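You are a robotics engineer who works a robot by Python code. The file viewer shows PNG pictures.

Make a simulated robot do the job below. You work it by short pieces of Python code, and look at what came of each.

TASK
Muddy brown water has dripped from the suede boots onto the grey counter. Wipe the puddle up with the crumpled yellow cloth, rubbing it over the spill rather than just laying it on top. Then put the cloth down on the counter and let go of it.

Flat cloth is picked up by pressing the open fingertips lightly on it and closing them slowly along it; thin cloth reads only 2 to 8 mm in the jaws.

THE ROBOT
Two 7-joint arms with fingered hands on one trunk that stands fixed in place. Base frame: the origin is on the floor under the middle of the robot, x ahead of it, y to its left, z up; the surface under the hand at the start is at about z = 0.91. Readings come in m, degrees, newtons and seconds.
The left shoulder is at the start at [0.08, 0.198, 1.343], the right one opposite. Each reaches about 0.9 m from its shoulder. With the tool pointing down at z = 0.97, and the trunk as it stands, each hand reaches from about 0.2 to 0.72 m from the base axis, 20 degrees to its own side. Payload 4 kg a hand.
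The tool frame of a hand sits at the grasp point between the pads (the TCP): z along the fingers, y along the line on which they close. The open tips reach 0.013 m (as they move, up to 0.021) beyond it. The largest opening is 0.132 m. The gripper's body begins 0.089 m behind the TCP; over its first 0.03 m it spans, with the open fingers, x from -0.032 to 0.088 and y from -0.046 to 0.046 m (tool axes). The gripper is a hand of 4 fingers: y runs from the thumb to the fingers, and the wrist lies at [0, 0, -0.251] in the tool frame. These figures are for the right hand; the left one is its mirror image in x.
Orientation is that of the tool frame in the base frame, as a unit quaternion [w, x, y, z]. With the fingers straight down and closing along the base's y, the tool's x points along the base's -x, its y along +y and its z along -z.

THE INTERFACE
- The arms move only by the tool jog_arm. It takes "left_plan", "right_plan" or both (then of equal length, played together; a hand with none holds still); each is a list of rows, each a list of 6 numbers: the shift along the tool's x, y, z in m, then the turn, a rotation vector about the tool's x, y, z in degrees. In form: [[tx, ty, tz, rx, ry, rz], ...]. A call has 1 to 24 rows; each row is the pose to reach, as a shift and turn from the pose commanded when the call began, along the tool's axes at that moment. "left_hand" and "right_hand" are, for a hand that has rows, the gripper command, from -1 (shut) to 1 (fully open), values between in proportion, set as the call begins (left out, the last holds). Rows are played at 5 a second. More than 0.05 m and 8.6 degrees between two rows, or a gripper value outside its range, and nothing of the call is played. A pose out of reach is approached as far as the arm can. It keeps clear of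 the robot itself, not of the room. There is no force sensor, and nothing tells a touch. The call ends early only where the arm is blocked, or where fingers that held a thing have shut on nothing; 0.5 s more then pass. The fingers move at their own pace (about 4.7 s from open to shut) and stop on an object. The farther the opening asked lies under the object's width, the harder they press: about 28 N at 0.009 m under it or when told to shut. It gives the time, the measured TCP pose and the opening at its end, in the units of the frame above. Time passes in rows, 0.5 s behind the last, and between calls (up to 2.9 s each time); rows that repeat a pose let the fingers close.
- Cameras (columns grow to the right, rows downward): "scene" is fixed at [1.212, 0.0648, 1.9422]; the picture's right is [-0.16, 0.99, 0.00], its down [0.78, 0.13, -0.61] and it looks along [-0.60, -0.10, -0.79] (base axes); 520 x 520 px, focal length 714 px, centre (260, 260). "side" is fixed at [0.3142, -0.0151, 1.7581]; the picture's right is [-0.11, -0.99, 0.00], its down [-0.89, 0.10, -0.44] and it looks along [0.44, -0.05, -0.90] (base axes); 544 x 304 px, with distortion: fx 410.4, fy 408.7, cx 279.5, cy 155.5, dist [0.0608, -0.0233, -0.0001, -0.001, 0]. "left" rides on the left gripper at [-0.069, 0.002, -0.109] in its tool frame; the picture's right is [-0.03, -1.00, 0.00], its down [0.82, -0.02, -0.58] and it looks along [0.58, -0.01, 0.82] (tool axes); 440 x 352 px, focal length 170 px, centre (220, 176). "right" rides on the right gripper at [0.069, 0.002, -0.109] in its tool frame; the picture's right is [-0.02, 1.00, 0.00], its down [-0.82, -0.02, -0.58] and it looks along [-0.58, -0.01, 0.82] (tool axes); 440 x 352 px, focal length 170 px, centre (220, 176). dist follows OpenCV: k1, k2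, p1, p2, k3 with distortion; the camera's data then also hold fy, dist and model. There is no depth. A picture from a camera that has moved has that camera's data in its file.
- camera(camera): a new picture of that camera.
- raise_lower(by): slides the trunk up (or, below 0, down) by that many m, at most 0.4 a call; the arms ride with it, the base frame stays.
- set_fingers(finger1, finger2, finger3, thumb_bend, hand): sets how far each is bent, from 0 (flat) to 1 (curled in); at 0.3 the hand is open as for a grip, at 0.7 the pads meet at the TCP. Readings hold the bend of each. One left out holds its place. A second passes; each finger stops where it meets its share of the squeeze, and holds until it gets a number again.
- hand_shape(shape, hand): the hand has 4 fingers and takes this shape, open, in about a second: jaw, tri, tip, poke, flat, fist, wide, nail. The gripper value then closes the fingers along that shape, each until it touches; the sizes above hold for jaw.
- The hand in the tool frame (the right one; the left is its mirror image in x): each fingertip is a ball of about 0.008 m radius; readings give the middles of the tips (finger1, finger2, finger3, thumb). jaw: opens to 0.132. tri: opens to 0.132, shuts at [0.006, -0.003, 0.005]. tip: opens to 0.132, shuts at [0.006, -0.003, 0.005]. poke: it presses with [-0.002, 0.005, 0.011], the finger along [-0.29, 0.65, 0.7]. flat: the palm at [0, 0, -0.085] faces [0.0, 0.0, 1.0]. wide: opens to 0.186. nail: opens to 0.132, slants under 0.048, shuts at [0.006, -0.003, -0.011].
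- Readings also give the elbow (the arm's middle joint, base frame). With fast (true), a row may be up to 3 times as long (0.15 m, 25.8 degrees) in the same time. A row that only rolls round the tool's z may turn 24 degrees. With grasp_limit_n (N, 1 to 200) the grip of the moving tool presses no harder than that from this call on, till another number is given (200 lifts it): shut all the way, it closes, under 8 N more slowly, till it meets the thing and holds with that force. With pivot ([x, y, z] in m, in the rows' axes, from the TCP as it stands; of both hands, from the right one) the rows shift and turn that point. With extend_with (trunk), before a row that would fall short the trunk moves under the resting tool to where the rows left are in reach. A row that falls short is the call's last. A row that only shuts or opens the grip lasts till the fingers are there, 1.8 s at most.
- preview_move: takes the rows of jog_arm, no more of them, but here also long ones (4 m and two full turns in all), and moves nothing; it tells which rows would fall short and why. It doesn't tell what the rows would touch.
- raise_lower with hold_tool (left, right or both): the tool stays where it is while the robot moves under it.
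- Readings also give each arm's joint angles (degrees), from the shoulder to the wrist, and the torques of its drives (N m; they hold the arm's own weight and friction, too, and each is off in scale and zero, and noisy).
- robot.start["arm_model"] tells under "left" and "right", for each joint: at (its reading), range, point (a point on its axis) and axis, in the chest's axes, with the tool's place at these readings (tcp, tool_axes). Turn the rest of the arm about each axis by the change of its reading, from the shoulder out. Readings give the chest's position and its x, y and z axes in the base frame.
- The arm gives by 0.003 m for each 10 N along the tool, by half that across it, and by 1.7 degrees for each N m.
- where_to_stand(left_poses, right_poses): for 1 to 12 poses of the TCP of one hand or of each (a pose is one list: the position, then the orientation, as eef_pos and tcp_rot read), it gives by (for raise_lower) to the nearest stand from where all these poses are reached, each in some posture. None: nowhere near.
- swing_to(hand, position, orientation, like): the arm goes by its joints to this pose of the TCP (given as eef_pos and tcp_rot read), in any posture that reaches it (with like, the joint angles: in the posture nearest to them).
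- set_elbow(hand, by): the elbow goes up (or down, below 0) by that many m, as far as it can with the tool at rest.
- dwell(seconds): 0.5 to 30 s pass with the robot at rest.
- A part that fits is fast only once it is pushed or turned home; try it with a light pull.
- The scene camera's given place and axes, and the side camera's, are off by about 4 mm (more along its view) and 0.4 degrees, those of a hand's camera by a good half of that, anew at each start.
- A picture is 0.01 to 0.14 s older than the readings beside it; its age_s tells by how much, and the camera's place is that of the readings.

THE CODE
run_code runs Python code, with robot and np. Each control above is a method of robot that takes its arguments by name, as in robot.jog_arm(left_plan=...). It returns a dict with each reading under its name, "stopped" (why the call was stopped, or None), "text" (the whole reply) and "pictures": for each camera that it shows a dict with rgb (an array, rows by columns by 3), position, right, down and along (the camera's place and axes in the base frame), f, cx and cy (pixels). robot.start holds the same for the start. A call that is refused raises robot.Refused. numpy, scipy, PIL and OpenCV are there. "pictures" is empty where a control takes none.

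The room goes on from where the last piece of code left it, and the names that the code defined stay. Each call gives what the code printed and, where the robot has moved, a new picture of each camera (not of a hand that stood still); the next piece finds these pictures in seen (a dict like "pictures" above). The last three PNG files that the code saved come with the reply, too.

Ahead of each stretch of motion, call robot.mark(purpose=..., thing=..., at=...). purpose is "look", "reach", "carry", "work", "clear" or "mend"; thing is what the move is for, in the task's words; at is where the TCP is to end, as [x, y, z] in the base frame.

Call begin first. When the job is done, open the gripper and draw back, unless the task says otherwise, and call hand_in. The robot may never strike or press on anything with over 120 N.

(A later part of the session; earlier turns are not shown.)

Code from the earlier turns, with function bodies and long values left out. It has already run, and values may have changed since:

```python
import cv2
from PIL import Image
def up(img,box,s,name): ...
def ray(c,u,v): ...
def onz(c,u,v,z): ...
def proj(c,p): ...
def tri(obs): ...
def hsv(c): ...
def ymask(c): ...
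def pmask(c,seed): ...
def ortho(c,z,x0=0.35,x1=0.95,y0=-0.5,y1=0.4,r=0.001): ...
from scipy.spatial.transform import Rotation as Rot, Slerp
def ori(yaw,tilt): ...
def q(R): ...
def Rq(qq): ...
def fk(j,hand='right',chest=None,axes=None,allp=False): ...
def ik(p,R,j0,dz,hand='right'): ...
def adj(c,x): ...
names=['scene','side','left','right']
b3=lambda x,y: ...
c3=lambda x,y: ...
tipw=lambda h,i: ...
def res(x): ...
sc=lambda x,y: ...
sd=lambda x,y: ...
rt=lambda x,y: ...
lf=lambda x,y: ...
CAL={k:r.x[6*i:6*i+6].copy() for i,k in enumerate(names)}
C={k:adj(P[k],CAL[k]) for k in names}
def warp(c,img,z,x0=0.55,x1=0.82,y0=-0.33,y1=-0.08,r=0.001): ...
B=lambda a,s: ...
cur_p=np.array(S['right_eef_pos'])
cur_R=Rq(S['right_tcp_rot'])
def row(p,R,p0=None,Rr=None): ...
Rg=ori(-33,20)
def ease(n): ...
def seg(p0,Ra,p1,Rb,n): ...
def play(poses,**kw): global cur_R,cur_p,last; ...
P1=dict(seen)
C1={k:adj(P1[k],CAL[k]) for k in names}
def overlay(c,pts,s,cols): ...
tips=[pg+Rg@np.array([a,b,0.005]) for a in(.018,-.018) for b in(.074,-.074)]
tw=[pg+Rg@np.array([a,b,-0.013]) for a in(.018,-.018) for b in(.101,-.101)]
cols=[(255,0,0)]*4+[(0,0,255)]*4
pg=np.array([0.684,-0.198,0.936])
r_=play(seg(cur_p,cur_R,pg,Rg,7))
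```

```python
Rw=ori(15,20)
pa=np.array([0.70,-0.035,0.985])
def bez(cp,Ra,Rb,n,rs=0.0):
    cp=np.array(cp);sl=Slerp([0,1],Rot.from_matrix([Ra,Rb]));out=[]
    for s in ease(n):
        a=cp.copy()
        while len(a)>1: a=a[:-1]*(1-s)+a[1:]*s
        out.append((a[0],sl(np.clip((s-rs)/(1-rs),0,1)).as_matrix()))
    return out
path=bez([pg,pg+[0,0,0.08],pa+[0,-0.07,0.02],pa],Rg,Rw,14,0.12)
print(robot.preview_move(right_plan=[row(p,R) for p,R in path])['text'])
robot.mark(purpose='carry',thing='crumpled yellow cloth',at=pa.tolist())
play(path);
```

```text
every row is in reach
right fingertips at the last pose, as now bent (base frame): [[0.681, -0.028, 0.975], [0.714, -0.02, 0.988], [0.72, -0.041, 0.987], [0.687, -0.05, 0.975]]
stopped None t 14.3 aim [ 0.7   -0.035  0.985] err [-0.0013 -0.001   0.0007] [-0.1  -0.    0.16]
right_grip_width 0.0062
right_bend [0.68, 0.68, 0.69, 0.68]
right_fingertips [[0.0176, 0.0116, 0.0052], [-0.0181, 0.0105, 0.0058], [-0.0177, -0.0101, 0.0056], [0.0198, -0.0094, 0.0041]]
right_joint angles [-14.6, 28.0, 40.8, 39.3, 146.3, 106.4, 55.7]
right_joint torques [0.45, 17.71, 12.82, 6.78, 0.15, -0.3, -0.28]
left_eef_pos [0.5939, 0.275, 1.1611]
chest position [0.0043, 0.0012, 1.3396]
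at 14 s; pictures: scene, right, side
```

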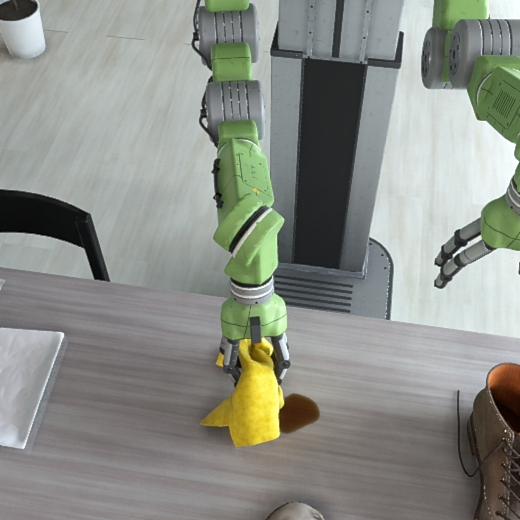

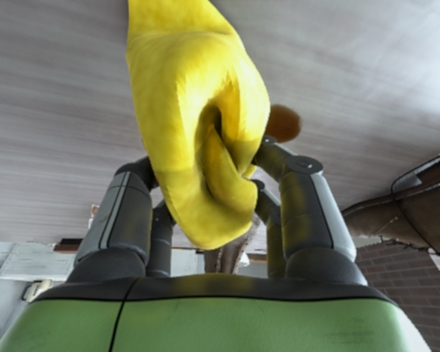

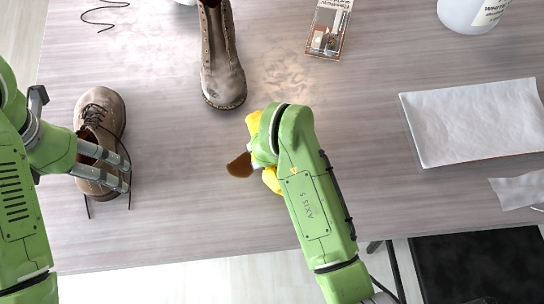

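```python
P3=dict(seen)
up(seen['scene']['rgb'],(160,300,380,480),5,'a.png')
up(seen['right']['rgb'],(0,0,440,352),3,'b.png')
up(seen['side']['rgb'],(180,80,360,240),6,'c.png')
```

```text
at 14 s; pictures: a.png, b.png, c.png
```

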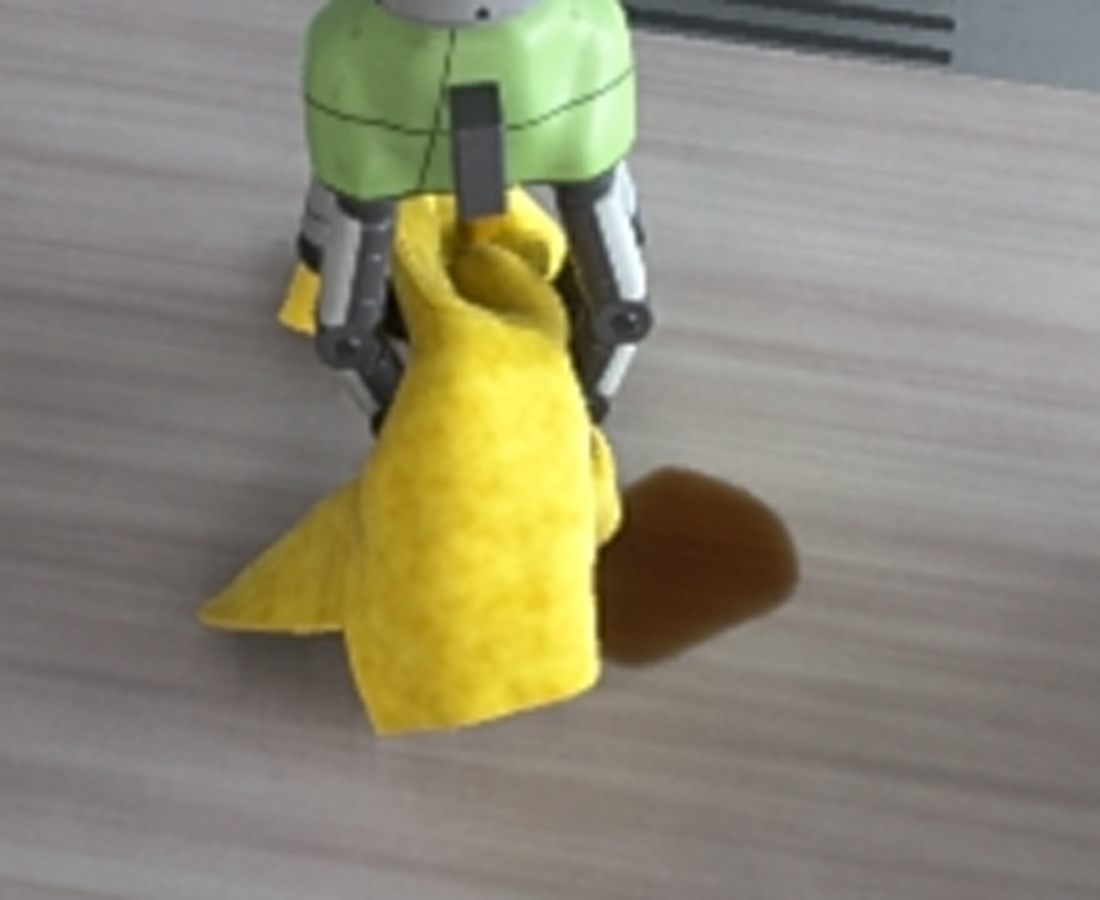

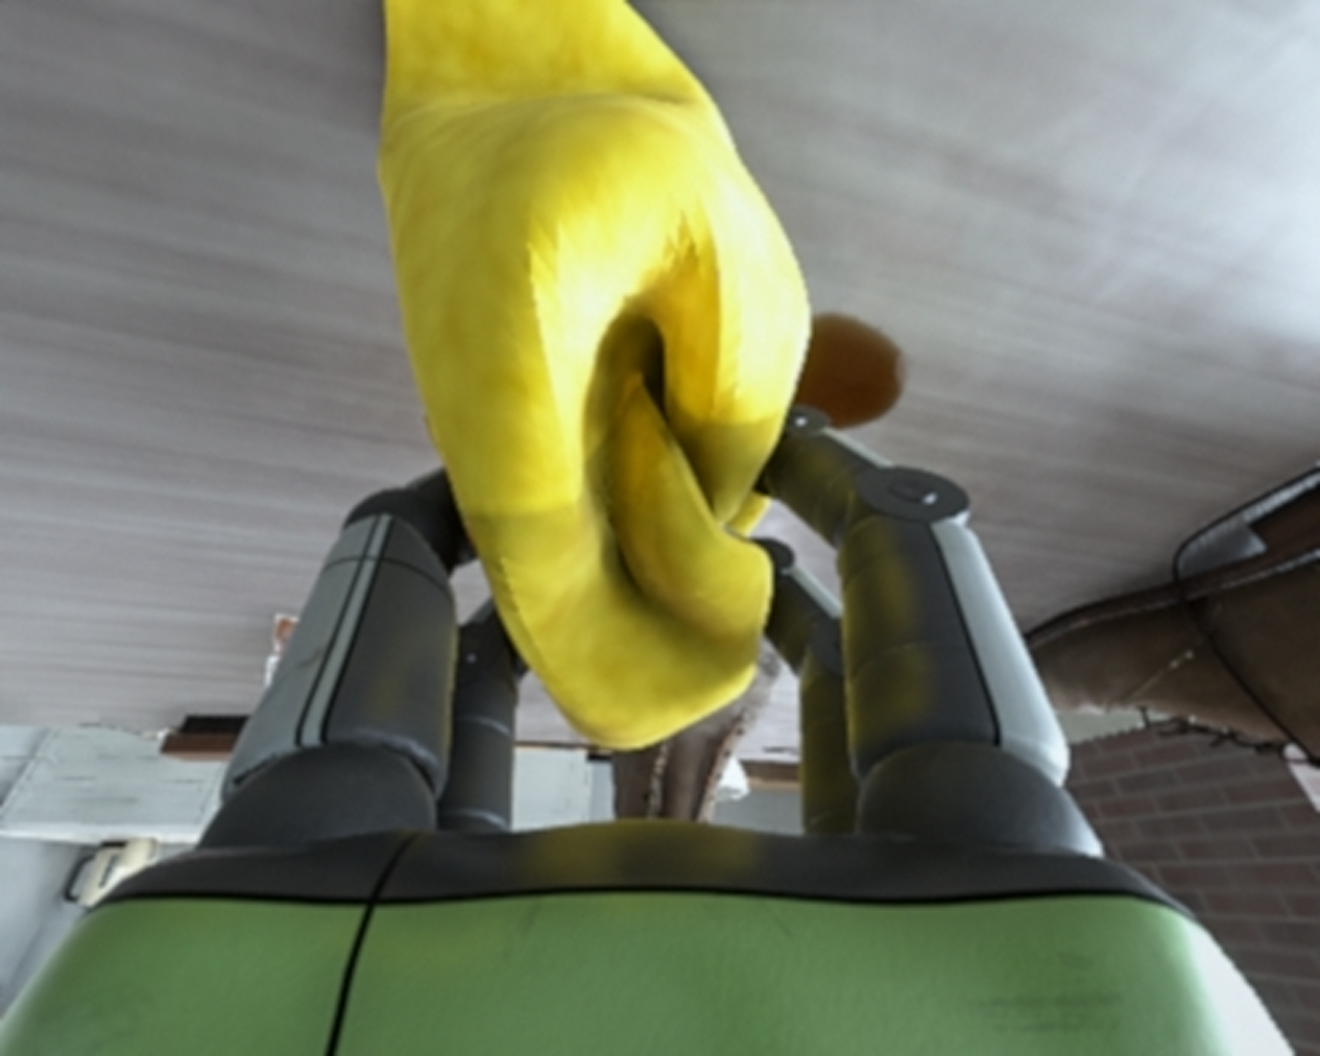

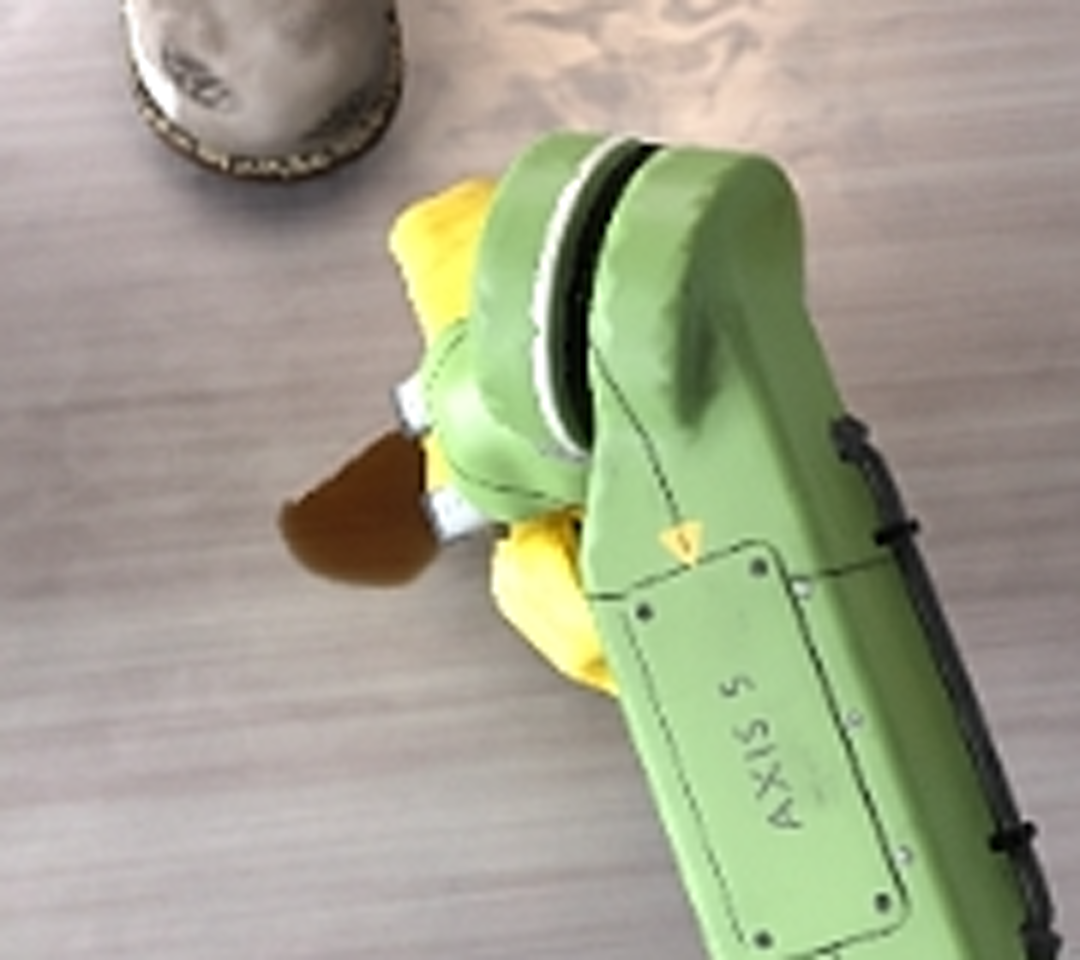

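```python
zw=0.931
p0=np.array([0.708,-0.03,zw])
path=seg(cur_p,cur_R,p0,Rw,5)+seg(p0,Rw,[0.708,0.085,zw],Rw,9)+seg([0.708,0.085,zw],Rw,[0.712,-0.055,zw],Rw,10)
pv=robot.preview_move(right_plan=[row(p,R) for p,R in path])['text'];print(pv)
if 'every row is in reach' in pv:
    robot.mark(purpose='work',thing='puddle of muddy brown water',at=path[-1][0].tolist())
    play(path)
    a=robot.camera(camera='scene')['pictures']['scene'];up(a['rgb'],(160,300,400,500),5,'a.png')
    a=robot.camera(camera='side')['pictures']['side'];up(a['rgb'],(170,80,360,240),6,'b.png')
    a=robot.camera(camera='left')['pictures']['left'];up(a['rgb'],(260,0,440,140),6,'c.png')
```

```text
every row is in reach
right fingertips at the last pose, as now bent (base frame): [[0.694, -0.048, 0.922], [0.727, -0.04, 0.933], [0.732, -0.06, 0.934], [0.697, -0.069, 0.922]]
stopped None t 19.8 aim [ 0.712 -0.055  0.931] err [ 0.     -0.0002  0.0023] [0.14 0.03 0.08]
right_grip_width 0.0065
right_bend [0.68, 0.68, 0.69, 0.68]
right_fingertips [[0.0176, 0.0116, 0.0052], [-0.0181, 0.0105, 0.0058], [-0.0177, -0.0101, 0.0056], [0.0198, -0.0094, 0.0041]]
right_joint angles [-12.3, 30.7, 31.7, 37.9, 152.0, 96.0, 58.2]
right_joint torques [1.1, 16.33, 11.02, 5.23, -0.17, -0.38, -0.25]
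left_eef_pos [0.5942, 0.2748, 1.1612]
chest position [0.0039, 0.0011, 1.3425]
at 20 s; pictures: scene, right, side, a.png, b.png, c.png
```

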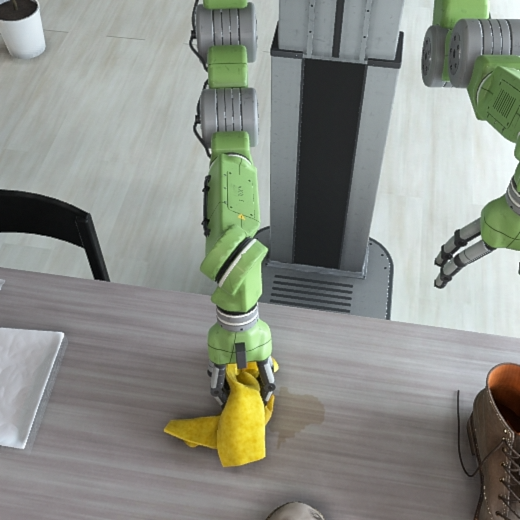

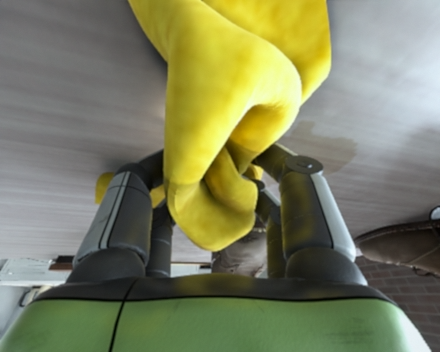

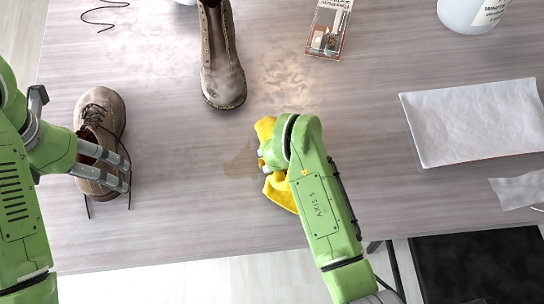

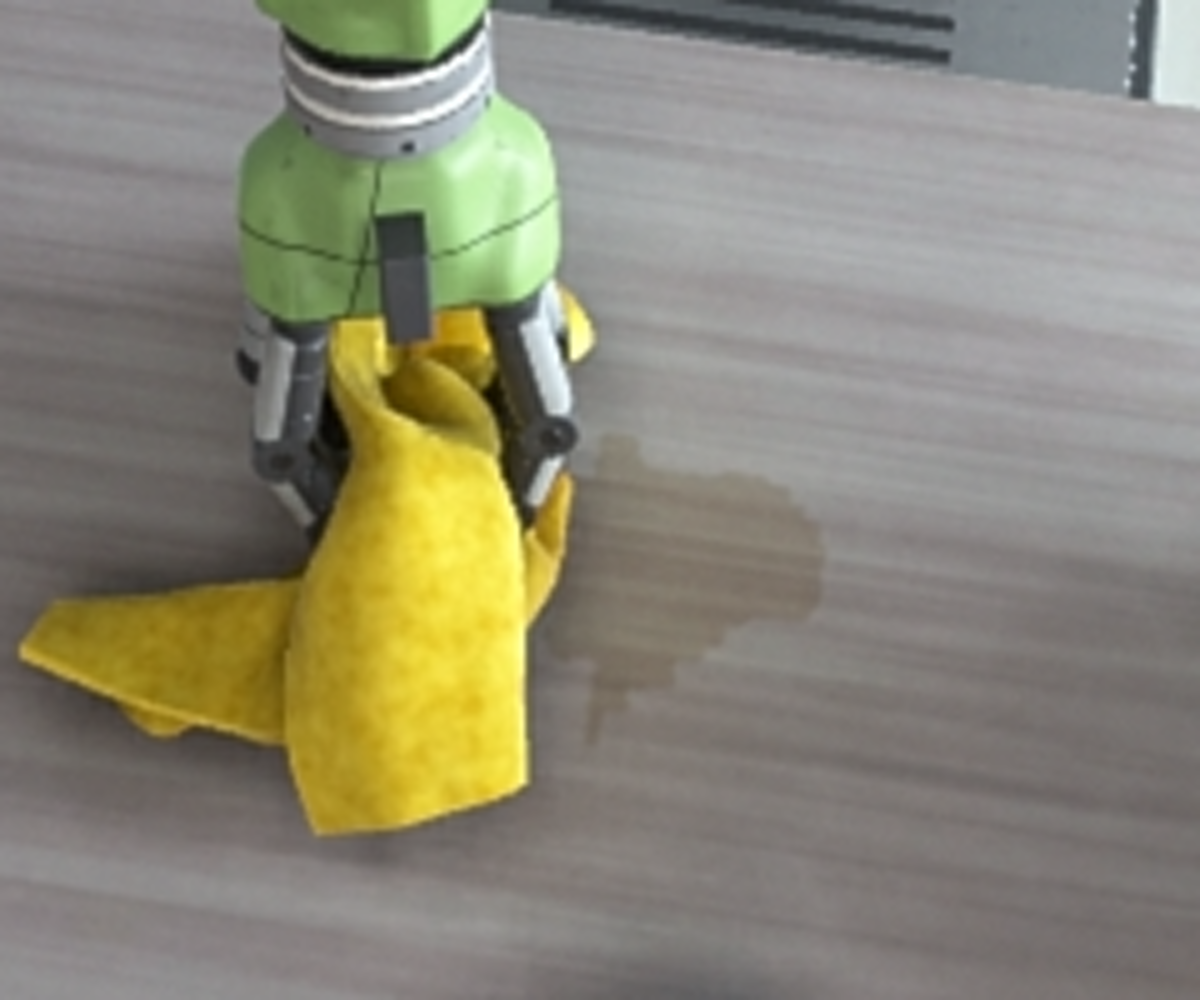

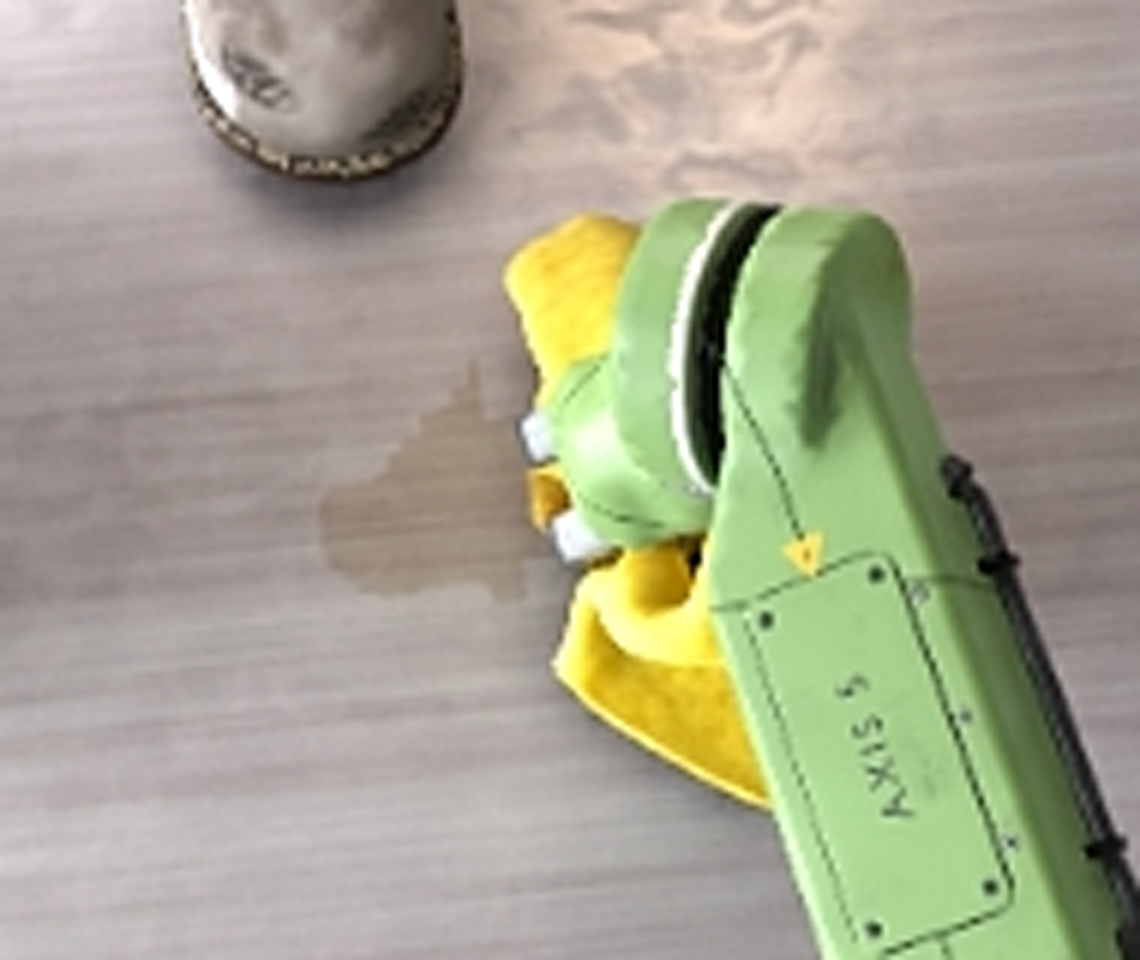

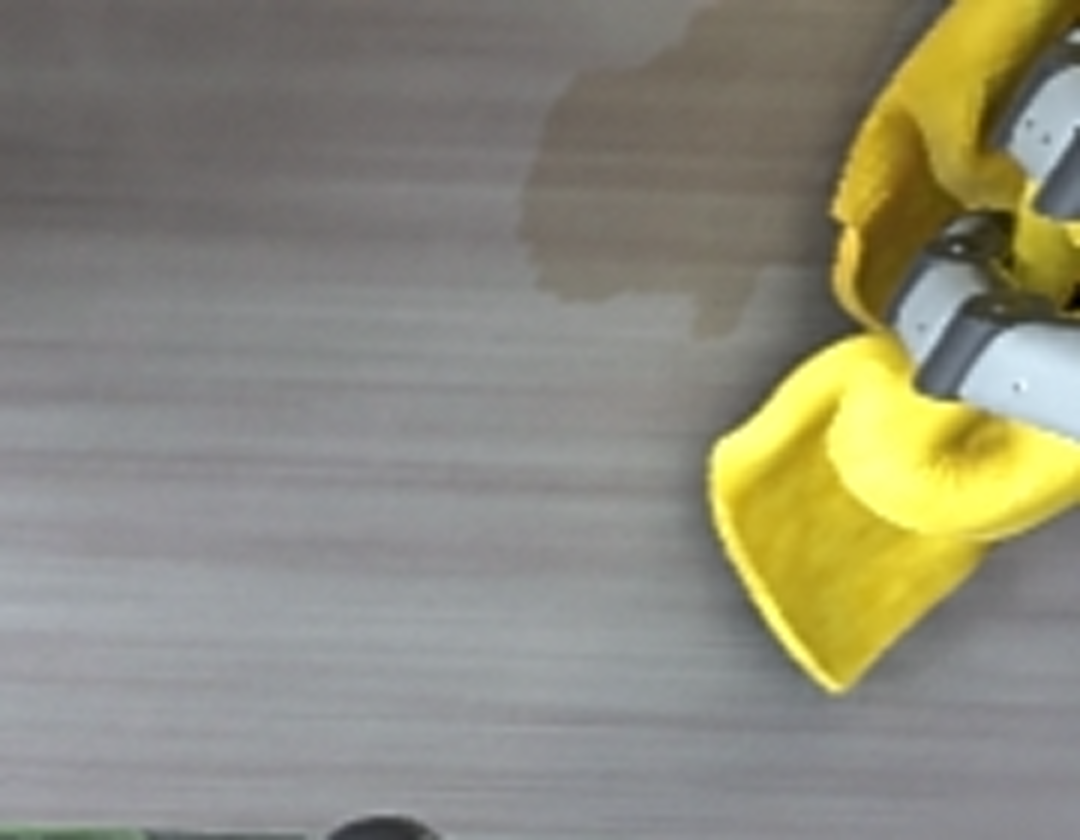

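```python
def film(pic,k):
    a=ortho0(adj(pic,CAL[k]));b=ortho0(C[k]);return a,b
def ortho0(c): return warp(c,np.ascontiguousarray(c['rgb']).astype(np.float32),0.909,0.60,0.85,-0.15,0.18,0.001)
def chroma(pic,k):
    a=B(ortho0(adj(pic,CAL[k])),1.5);return np.log(np.maximum(a[...,0],1)/np.maximum(a[...,2],1))
def rep(pic,k):
    c=chroma(pic,k);return round(float(c[130:155,125:160].mean()-c[130:155,60:95].mean()),3)
P4=dict(seen);print('film before',rep(P4['scene'],'scene'),rep(P4['side'],'side'))
zw=0.9295
path=[]
for i in range(1,25):
    th=2*np.pi*i/12
    y=0.0125-0.0675*np.cos(th)
    x=0.712+0.018*np.sin(th)
    path.append((np.array([x,y,zw]),Rw))
pv=robot.preview_move(right_plan=[row(p,R) for p,R in path])['text'];print(pv)
if 'every row is in reach' in pv:
    robot.mark(purpose='work',thing='puddle of muddy brown water',at=path[-1][0].tolist())
    play(path)
    a=robot.camera(camera='scene')['pictures']['scene'];up(a['rgb'],(160,300,400,500),5,'a.png');print(rep(a,'scene'))
    a=robot.camera(camera='side')['pictures']['side'];up(a['rgb'],(170,80,360,240),6,'b.png');print(rep(a,'side'))
    a=robot.camera(camera='left')['pictures']['left'];up(a['rgb'],(260,0,440,140),6,'c.png')
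```

```text
film before 0.128 0.143
every row is in reach
right fingertips at the last pose, as now bent (base frame): [[0.694, -0.048, 0.92], [0.727, -0.04, 0.931], [0.732, -0.06, 0.932], [0.697, -0.069, 0.92]]
stopped None t 25.0 aim [ 0.712  -0.055   0.9295] err [-0.0016 -0.0003  0.0033] [0.01 0.15 0.05]
right_grip_width 0.0065
right_bend [0.68, 0.68, 0.69, 0.68]
right_fingertips [[0.0176, 0.0116, 0.0052], [-0.0181, 0.0105, 0.0058], [-0.0177, -0.0101, 0.0056], [0.0198, -0.0094, 0.0041]]
right_joint angles [-12.3, 30.8, 30.8, 38.7, 151.9, 96.3, 58.1]
right_joint torques [0.71, 15.39, 10.9, 6.27, -0.26, -0.36, -0.2]
left_eef_pos [0.5944, 0.2746, 1.1612]
chest position [0.0044, 0.0005, 1.3433]
0.099
0.111
at 25 s; pictures: scene, side, a.png, b.png, c.png
```

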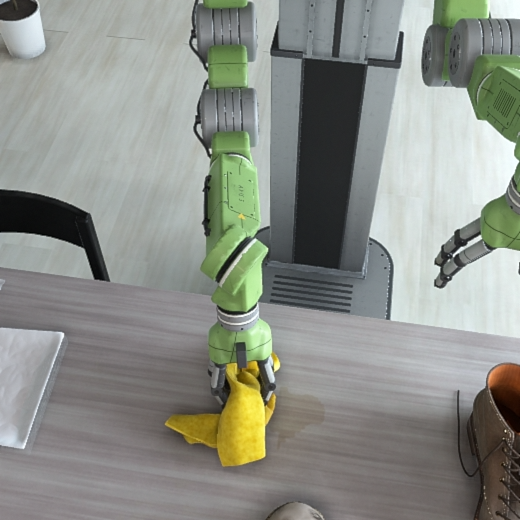

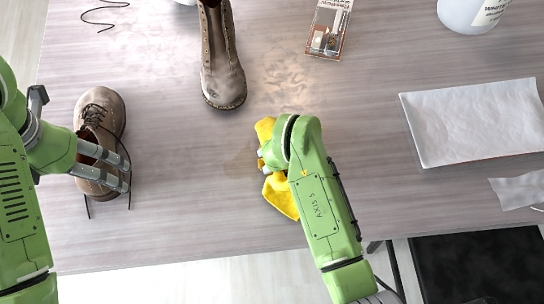

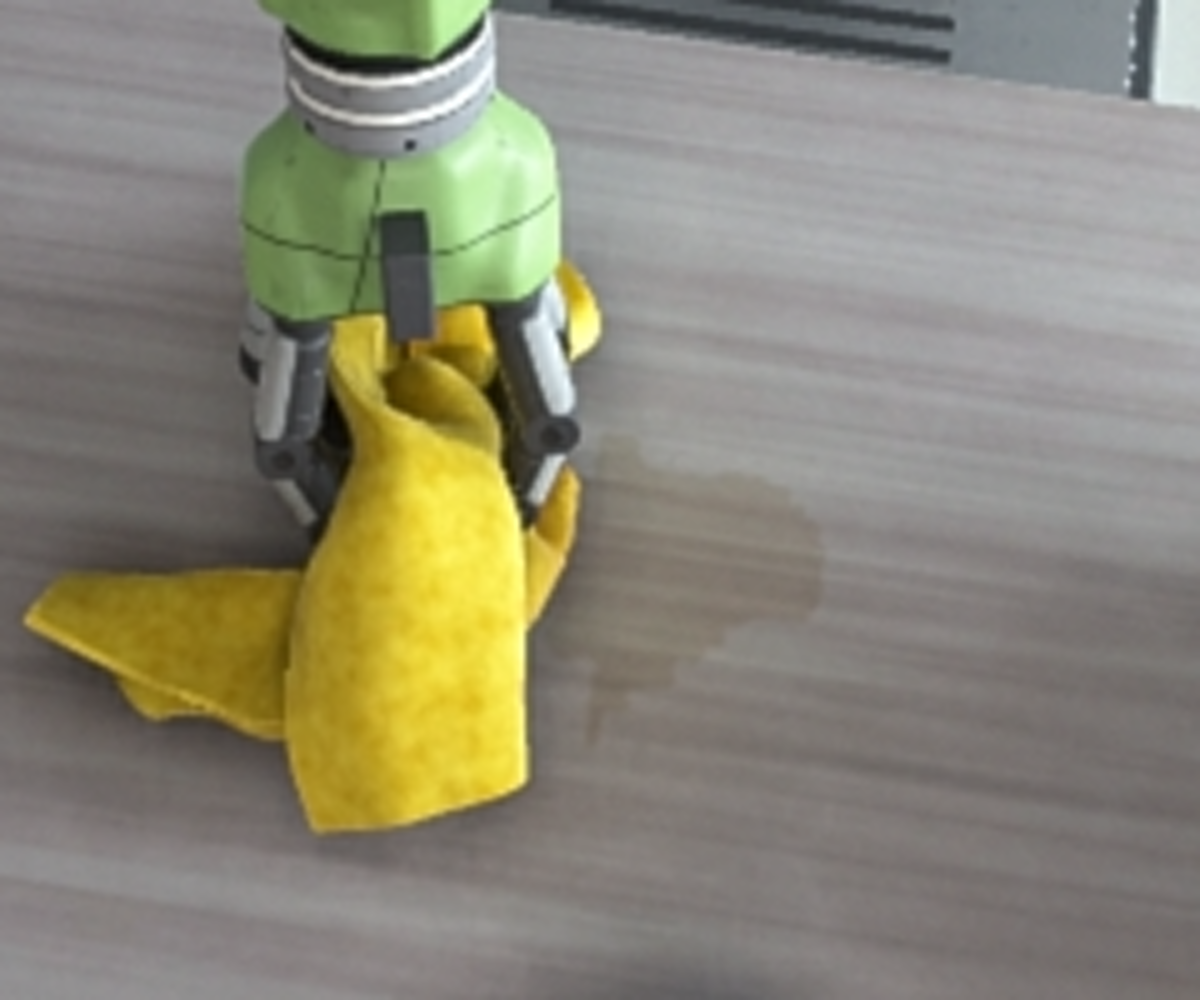

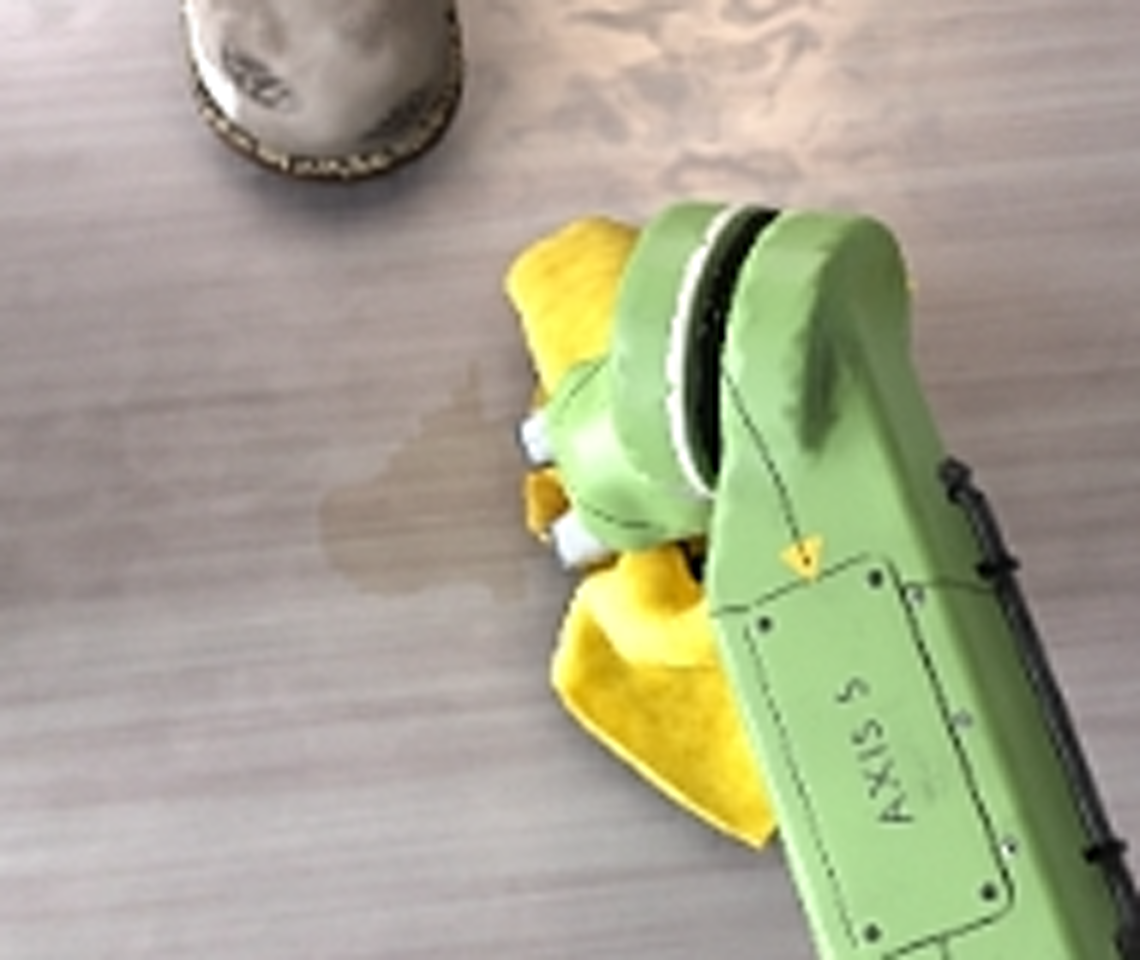

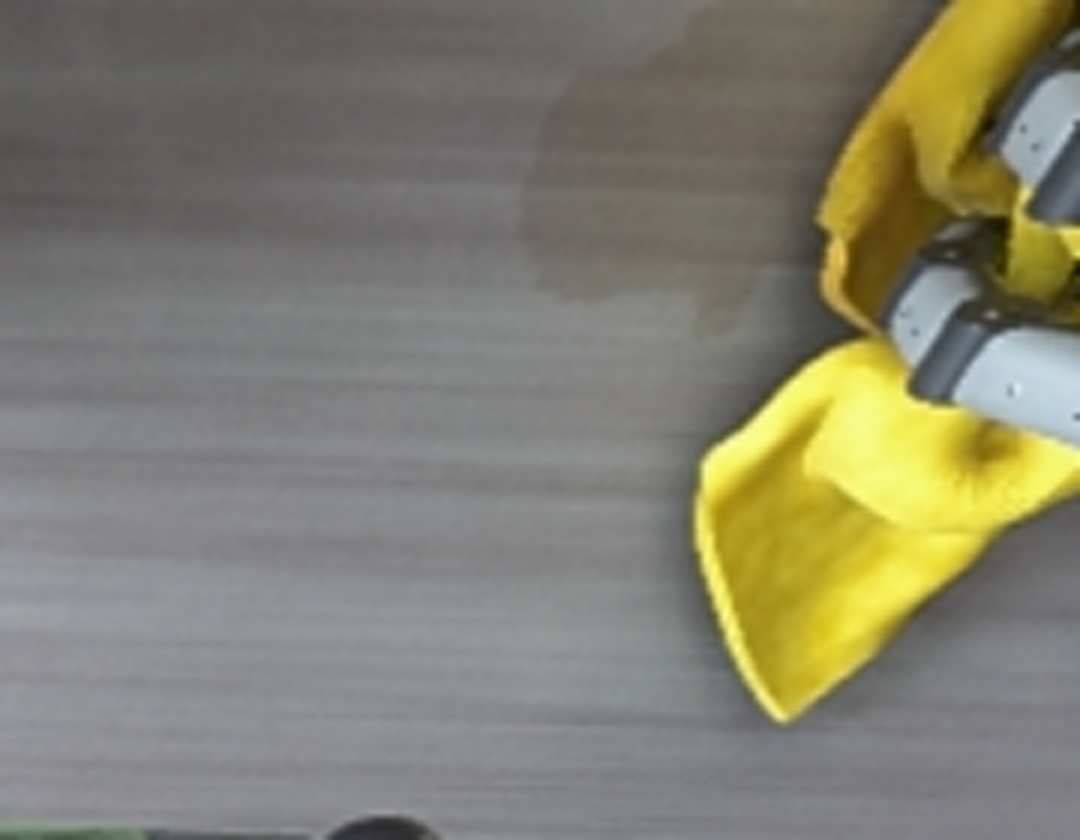

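```python
P5={k:robot.camera(camera=k)['pictures'][k] for k in('scene','side')}
rows_=[]
for k in('scene','side'):
    ims=[]
    for PP in(P1,P4,P5):
        c=chroma(PP[k],k);c=c-np.median(c[:,50:100],axis=1,keepdims=True)
        ims.append(cv2.applyColorMap(np.clip((c+0.03)/0.25*255,0,255).astype(np.uint8),cv2.COLORMAP_TURBO)[...,::-1])
    rows_.append(np.hstack(ims))
Image.fromarray(cv2.resize(np.vstack(rows_),None,fx=1.6,fy=1.6)).save('a.png')
```

```text
at 25 s; pictures: a.png
```

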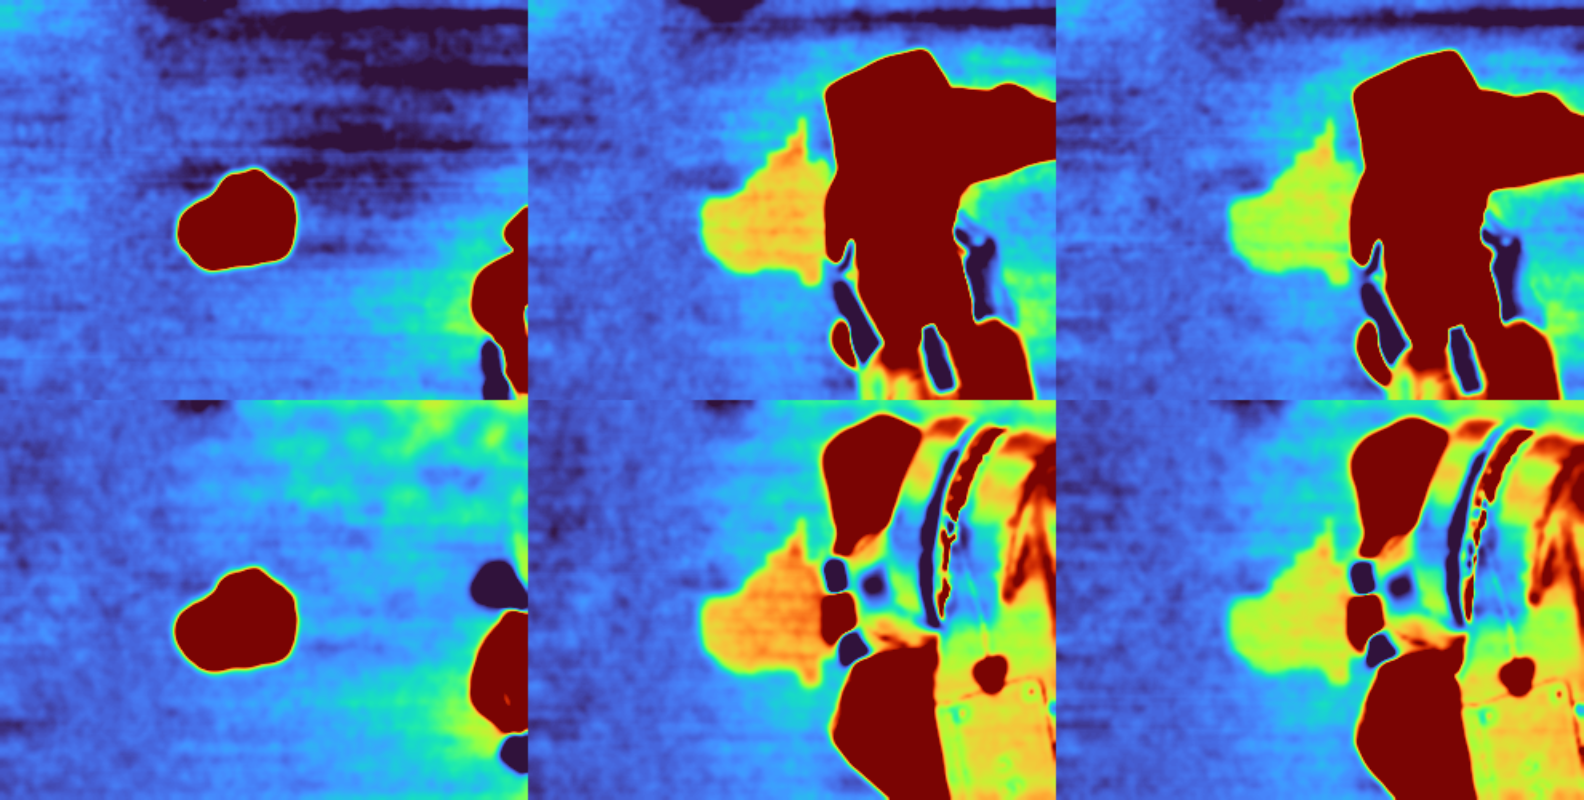

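```python
pd=np.array([0.686,-0.19,0.937]);Rd=ori(-10,20)
path=bez([cur_p,cur_p+[0,0,0.075],pd+[0,0,0.07],pd],Rw,Rd,15,0.1)
pv=robot.preview_move(right_plan=[row(p,R) for p,R in path])['text'];print(pv)
if 'every row is in reach' in pv:
    robot.mark(purpose='carry',thing='crumpled yellow cloth',at=pd.tolist())
    play(path)
    P6={k:robot.camera(camera=k)['pictures'][k] for k in('scene','side','left')}
    up(P6['scene']['rgb'],(40,280,380,500),4,'a.png');up(P6['side']['rgb'],(170,80,430,240),5,'b.png')
    def edge(pic,k):
        c=chroma(pic,k);return round(float(c[132:152,113:121].mean()-c[132:152,95:103].mean()),3)
    for n_,PP in(('20s',P4),('25s',P5),('now',P6)): print(n_,edge(PP['scene'],'scene'),edge(PP['side'],'side'))
```

```text
every row is in reach
right fingertips at the last pose, as now bent (base frame): [[0.672, -0.176, 0.928], [0.706, -0.183, 0.939], [0.702, -0.203, 0.94], [0.667, -0.196, 0.928]]
stopped None t 28.8 aim [ 0.686 -0.19   0.937] err [ 0.0004 -0.0001  0.0022] [-0.14 -0.46 -0.04]
right_grip_width 0.0063
right_bend [0.68, 0.68, 0.69, 0.68]
right_fingertips [[0.0177, 0.0124, 0.0039], [-0.0181, 0.0105, 0.0058], [-0.0185, -0.0089, 0.0053], [0.0183, -0.0103, 0.0032]]
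right_joint angles [-2.5, 17.8, 40.6, 47.7, 143.0, 104.0, 69.5]
right_joint torques [0.77, 14.73, 11.41, 7.08, -0.03, -0.19, 0.11]
left_eef_pos [0.5942, 0.2737, 1.1612]
chest position [0.0044, -0.0, 1.3433]
20s 0.116 0.126
25s 0.09 0.096
now 0.065 0.071
at 29 s; pictures: scene, right, side, a.png, b.png
```

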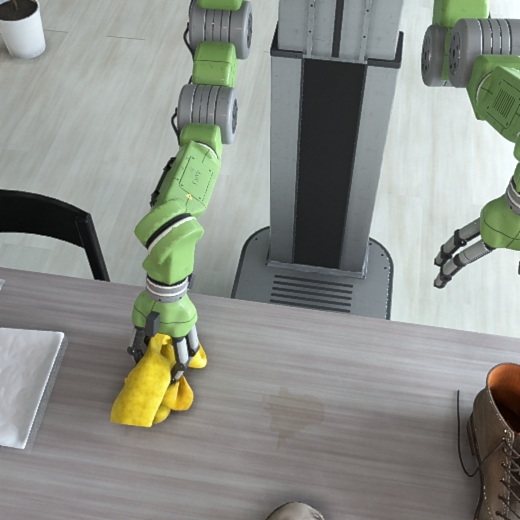

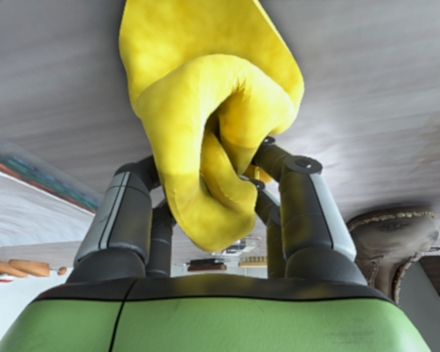

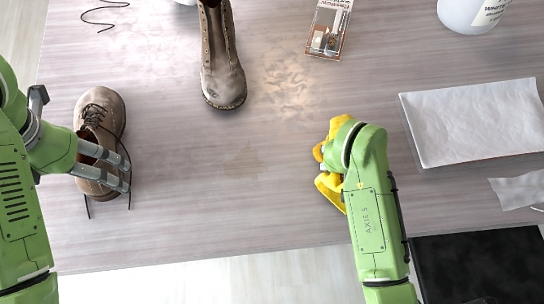

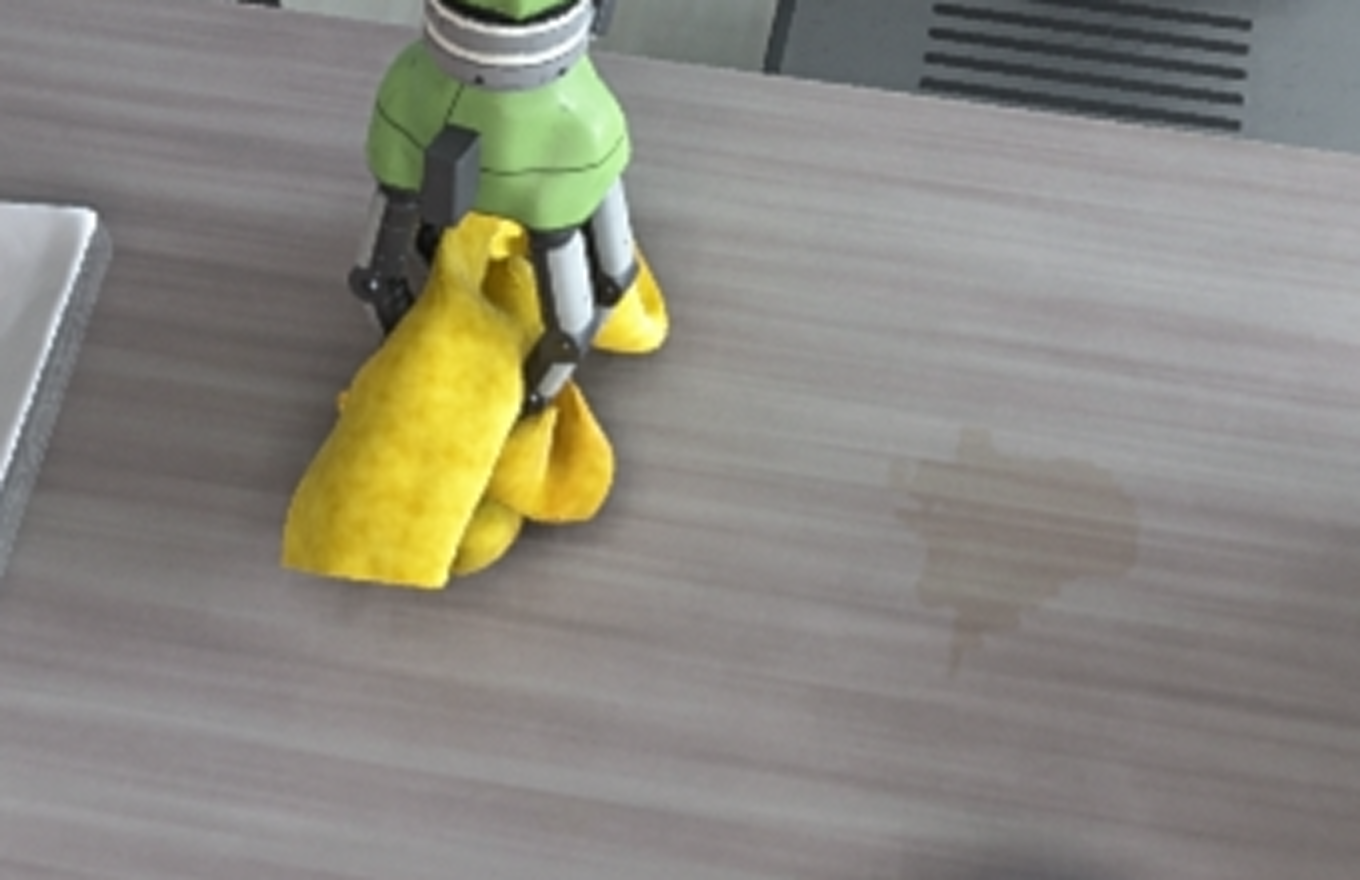

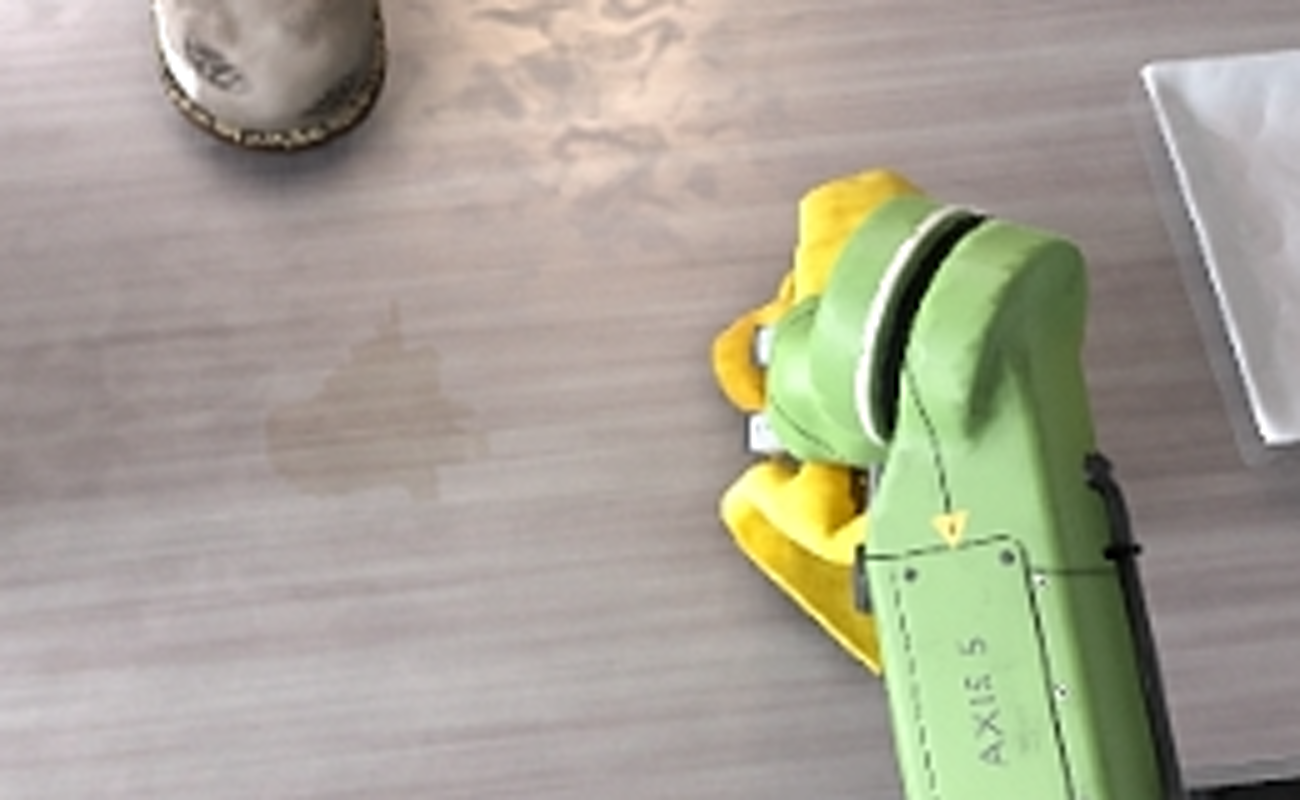

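```python
pe=np.array([0.615,-0.205,1.11])
robot.mark(purpose='clear',thing='crumpled yellow cloth',at=pe.tolist())
r_=play([(pd,Rd)]*2,right_hand=1)
r_=play(bez([pd,pd-0.11*Rd[:,2],pe],Rd,Rd,11))
P7={k:robot.camera(camera=k)['pictures'][k] for k in('scene','side')}
up(P7['scene']['rgb'],(40,280,380,500),4,'a.png');up(P7['side']['rgb'],(170,80,430,240),5,'b.png')
print(edge(P7['scene'],'scene'),edge(P7['side'],'side'))
```

```text
stopped None t 30.3 aim [ 0.686 -0.19   0.937] err [-0.0005 -0.0016  0.0013] [-0.22 -0.34 -0.17]
right_grip_width 0.132
right_bend [0.29, 0.3, 0.3, 0.28]
right_fingertips [[0.0179, 0.0747, 0.0051], [-0.018, 0.0747, 0.0044], [-0.0172, -0.0734, 0.0051], [0.0196, -0.0743, 0.0046]]
right_joint angles [-2.4, 17.6, 40.8, 47.7, 143.0, 104.0, 69.4]
right_joint torques [0.41, 15.92, 12.38, 6.5, -0.03, -0.34, -0.03]
left_eef_pos [0.5941, 0.2736, 1.1613]
chest position [0.0045, -0.0, 1.3433]
stopped None t 33.0 aim [ 0.615 -0.205  1.11 ] err [-0.0012 -0.0003  0.001 ] [-0.   -0.23 -0.01]
right_grip_width 0.1319
right_bend [0.29, 0.3, 0.3, 0.29]
right_fingertips [[0.0179, 0.0747, 0.0051], [-0.018, 0.0747, 0.0044], [-0.0172, -0.0734, 0.0051], [0.0196, -0.0743, 0.0046]]
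right_joint angles [-0.9, 4.7, 75.5, 49.2, 121.5, 140.8, 44.4]
right_joint torques [0.17, 12.99, 11.87, 5.3, -0.02, -0.31, 0.01]
left_eef_pos [0.5943, 0.2736, 1.1611]
chest position [0.0033, 0.0006, 1.3436]
0.042 0.043
at 33 s; pictures: scene, right, side, a.png, b.png
```

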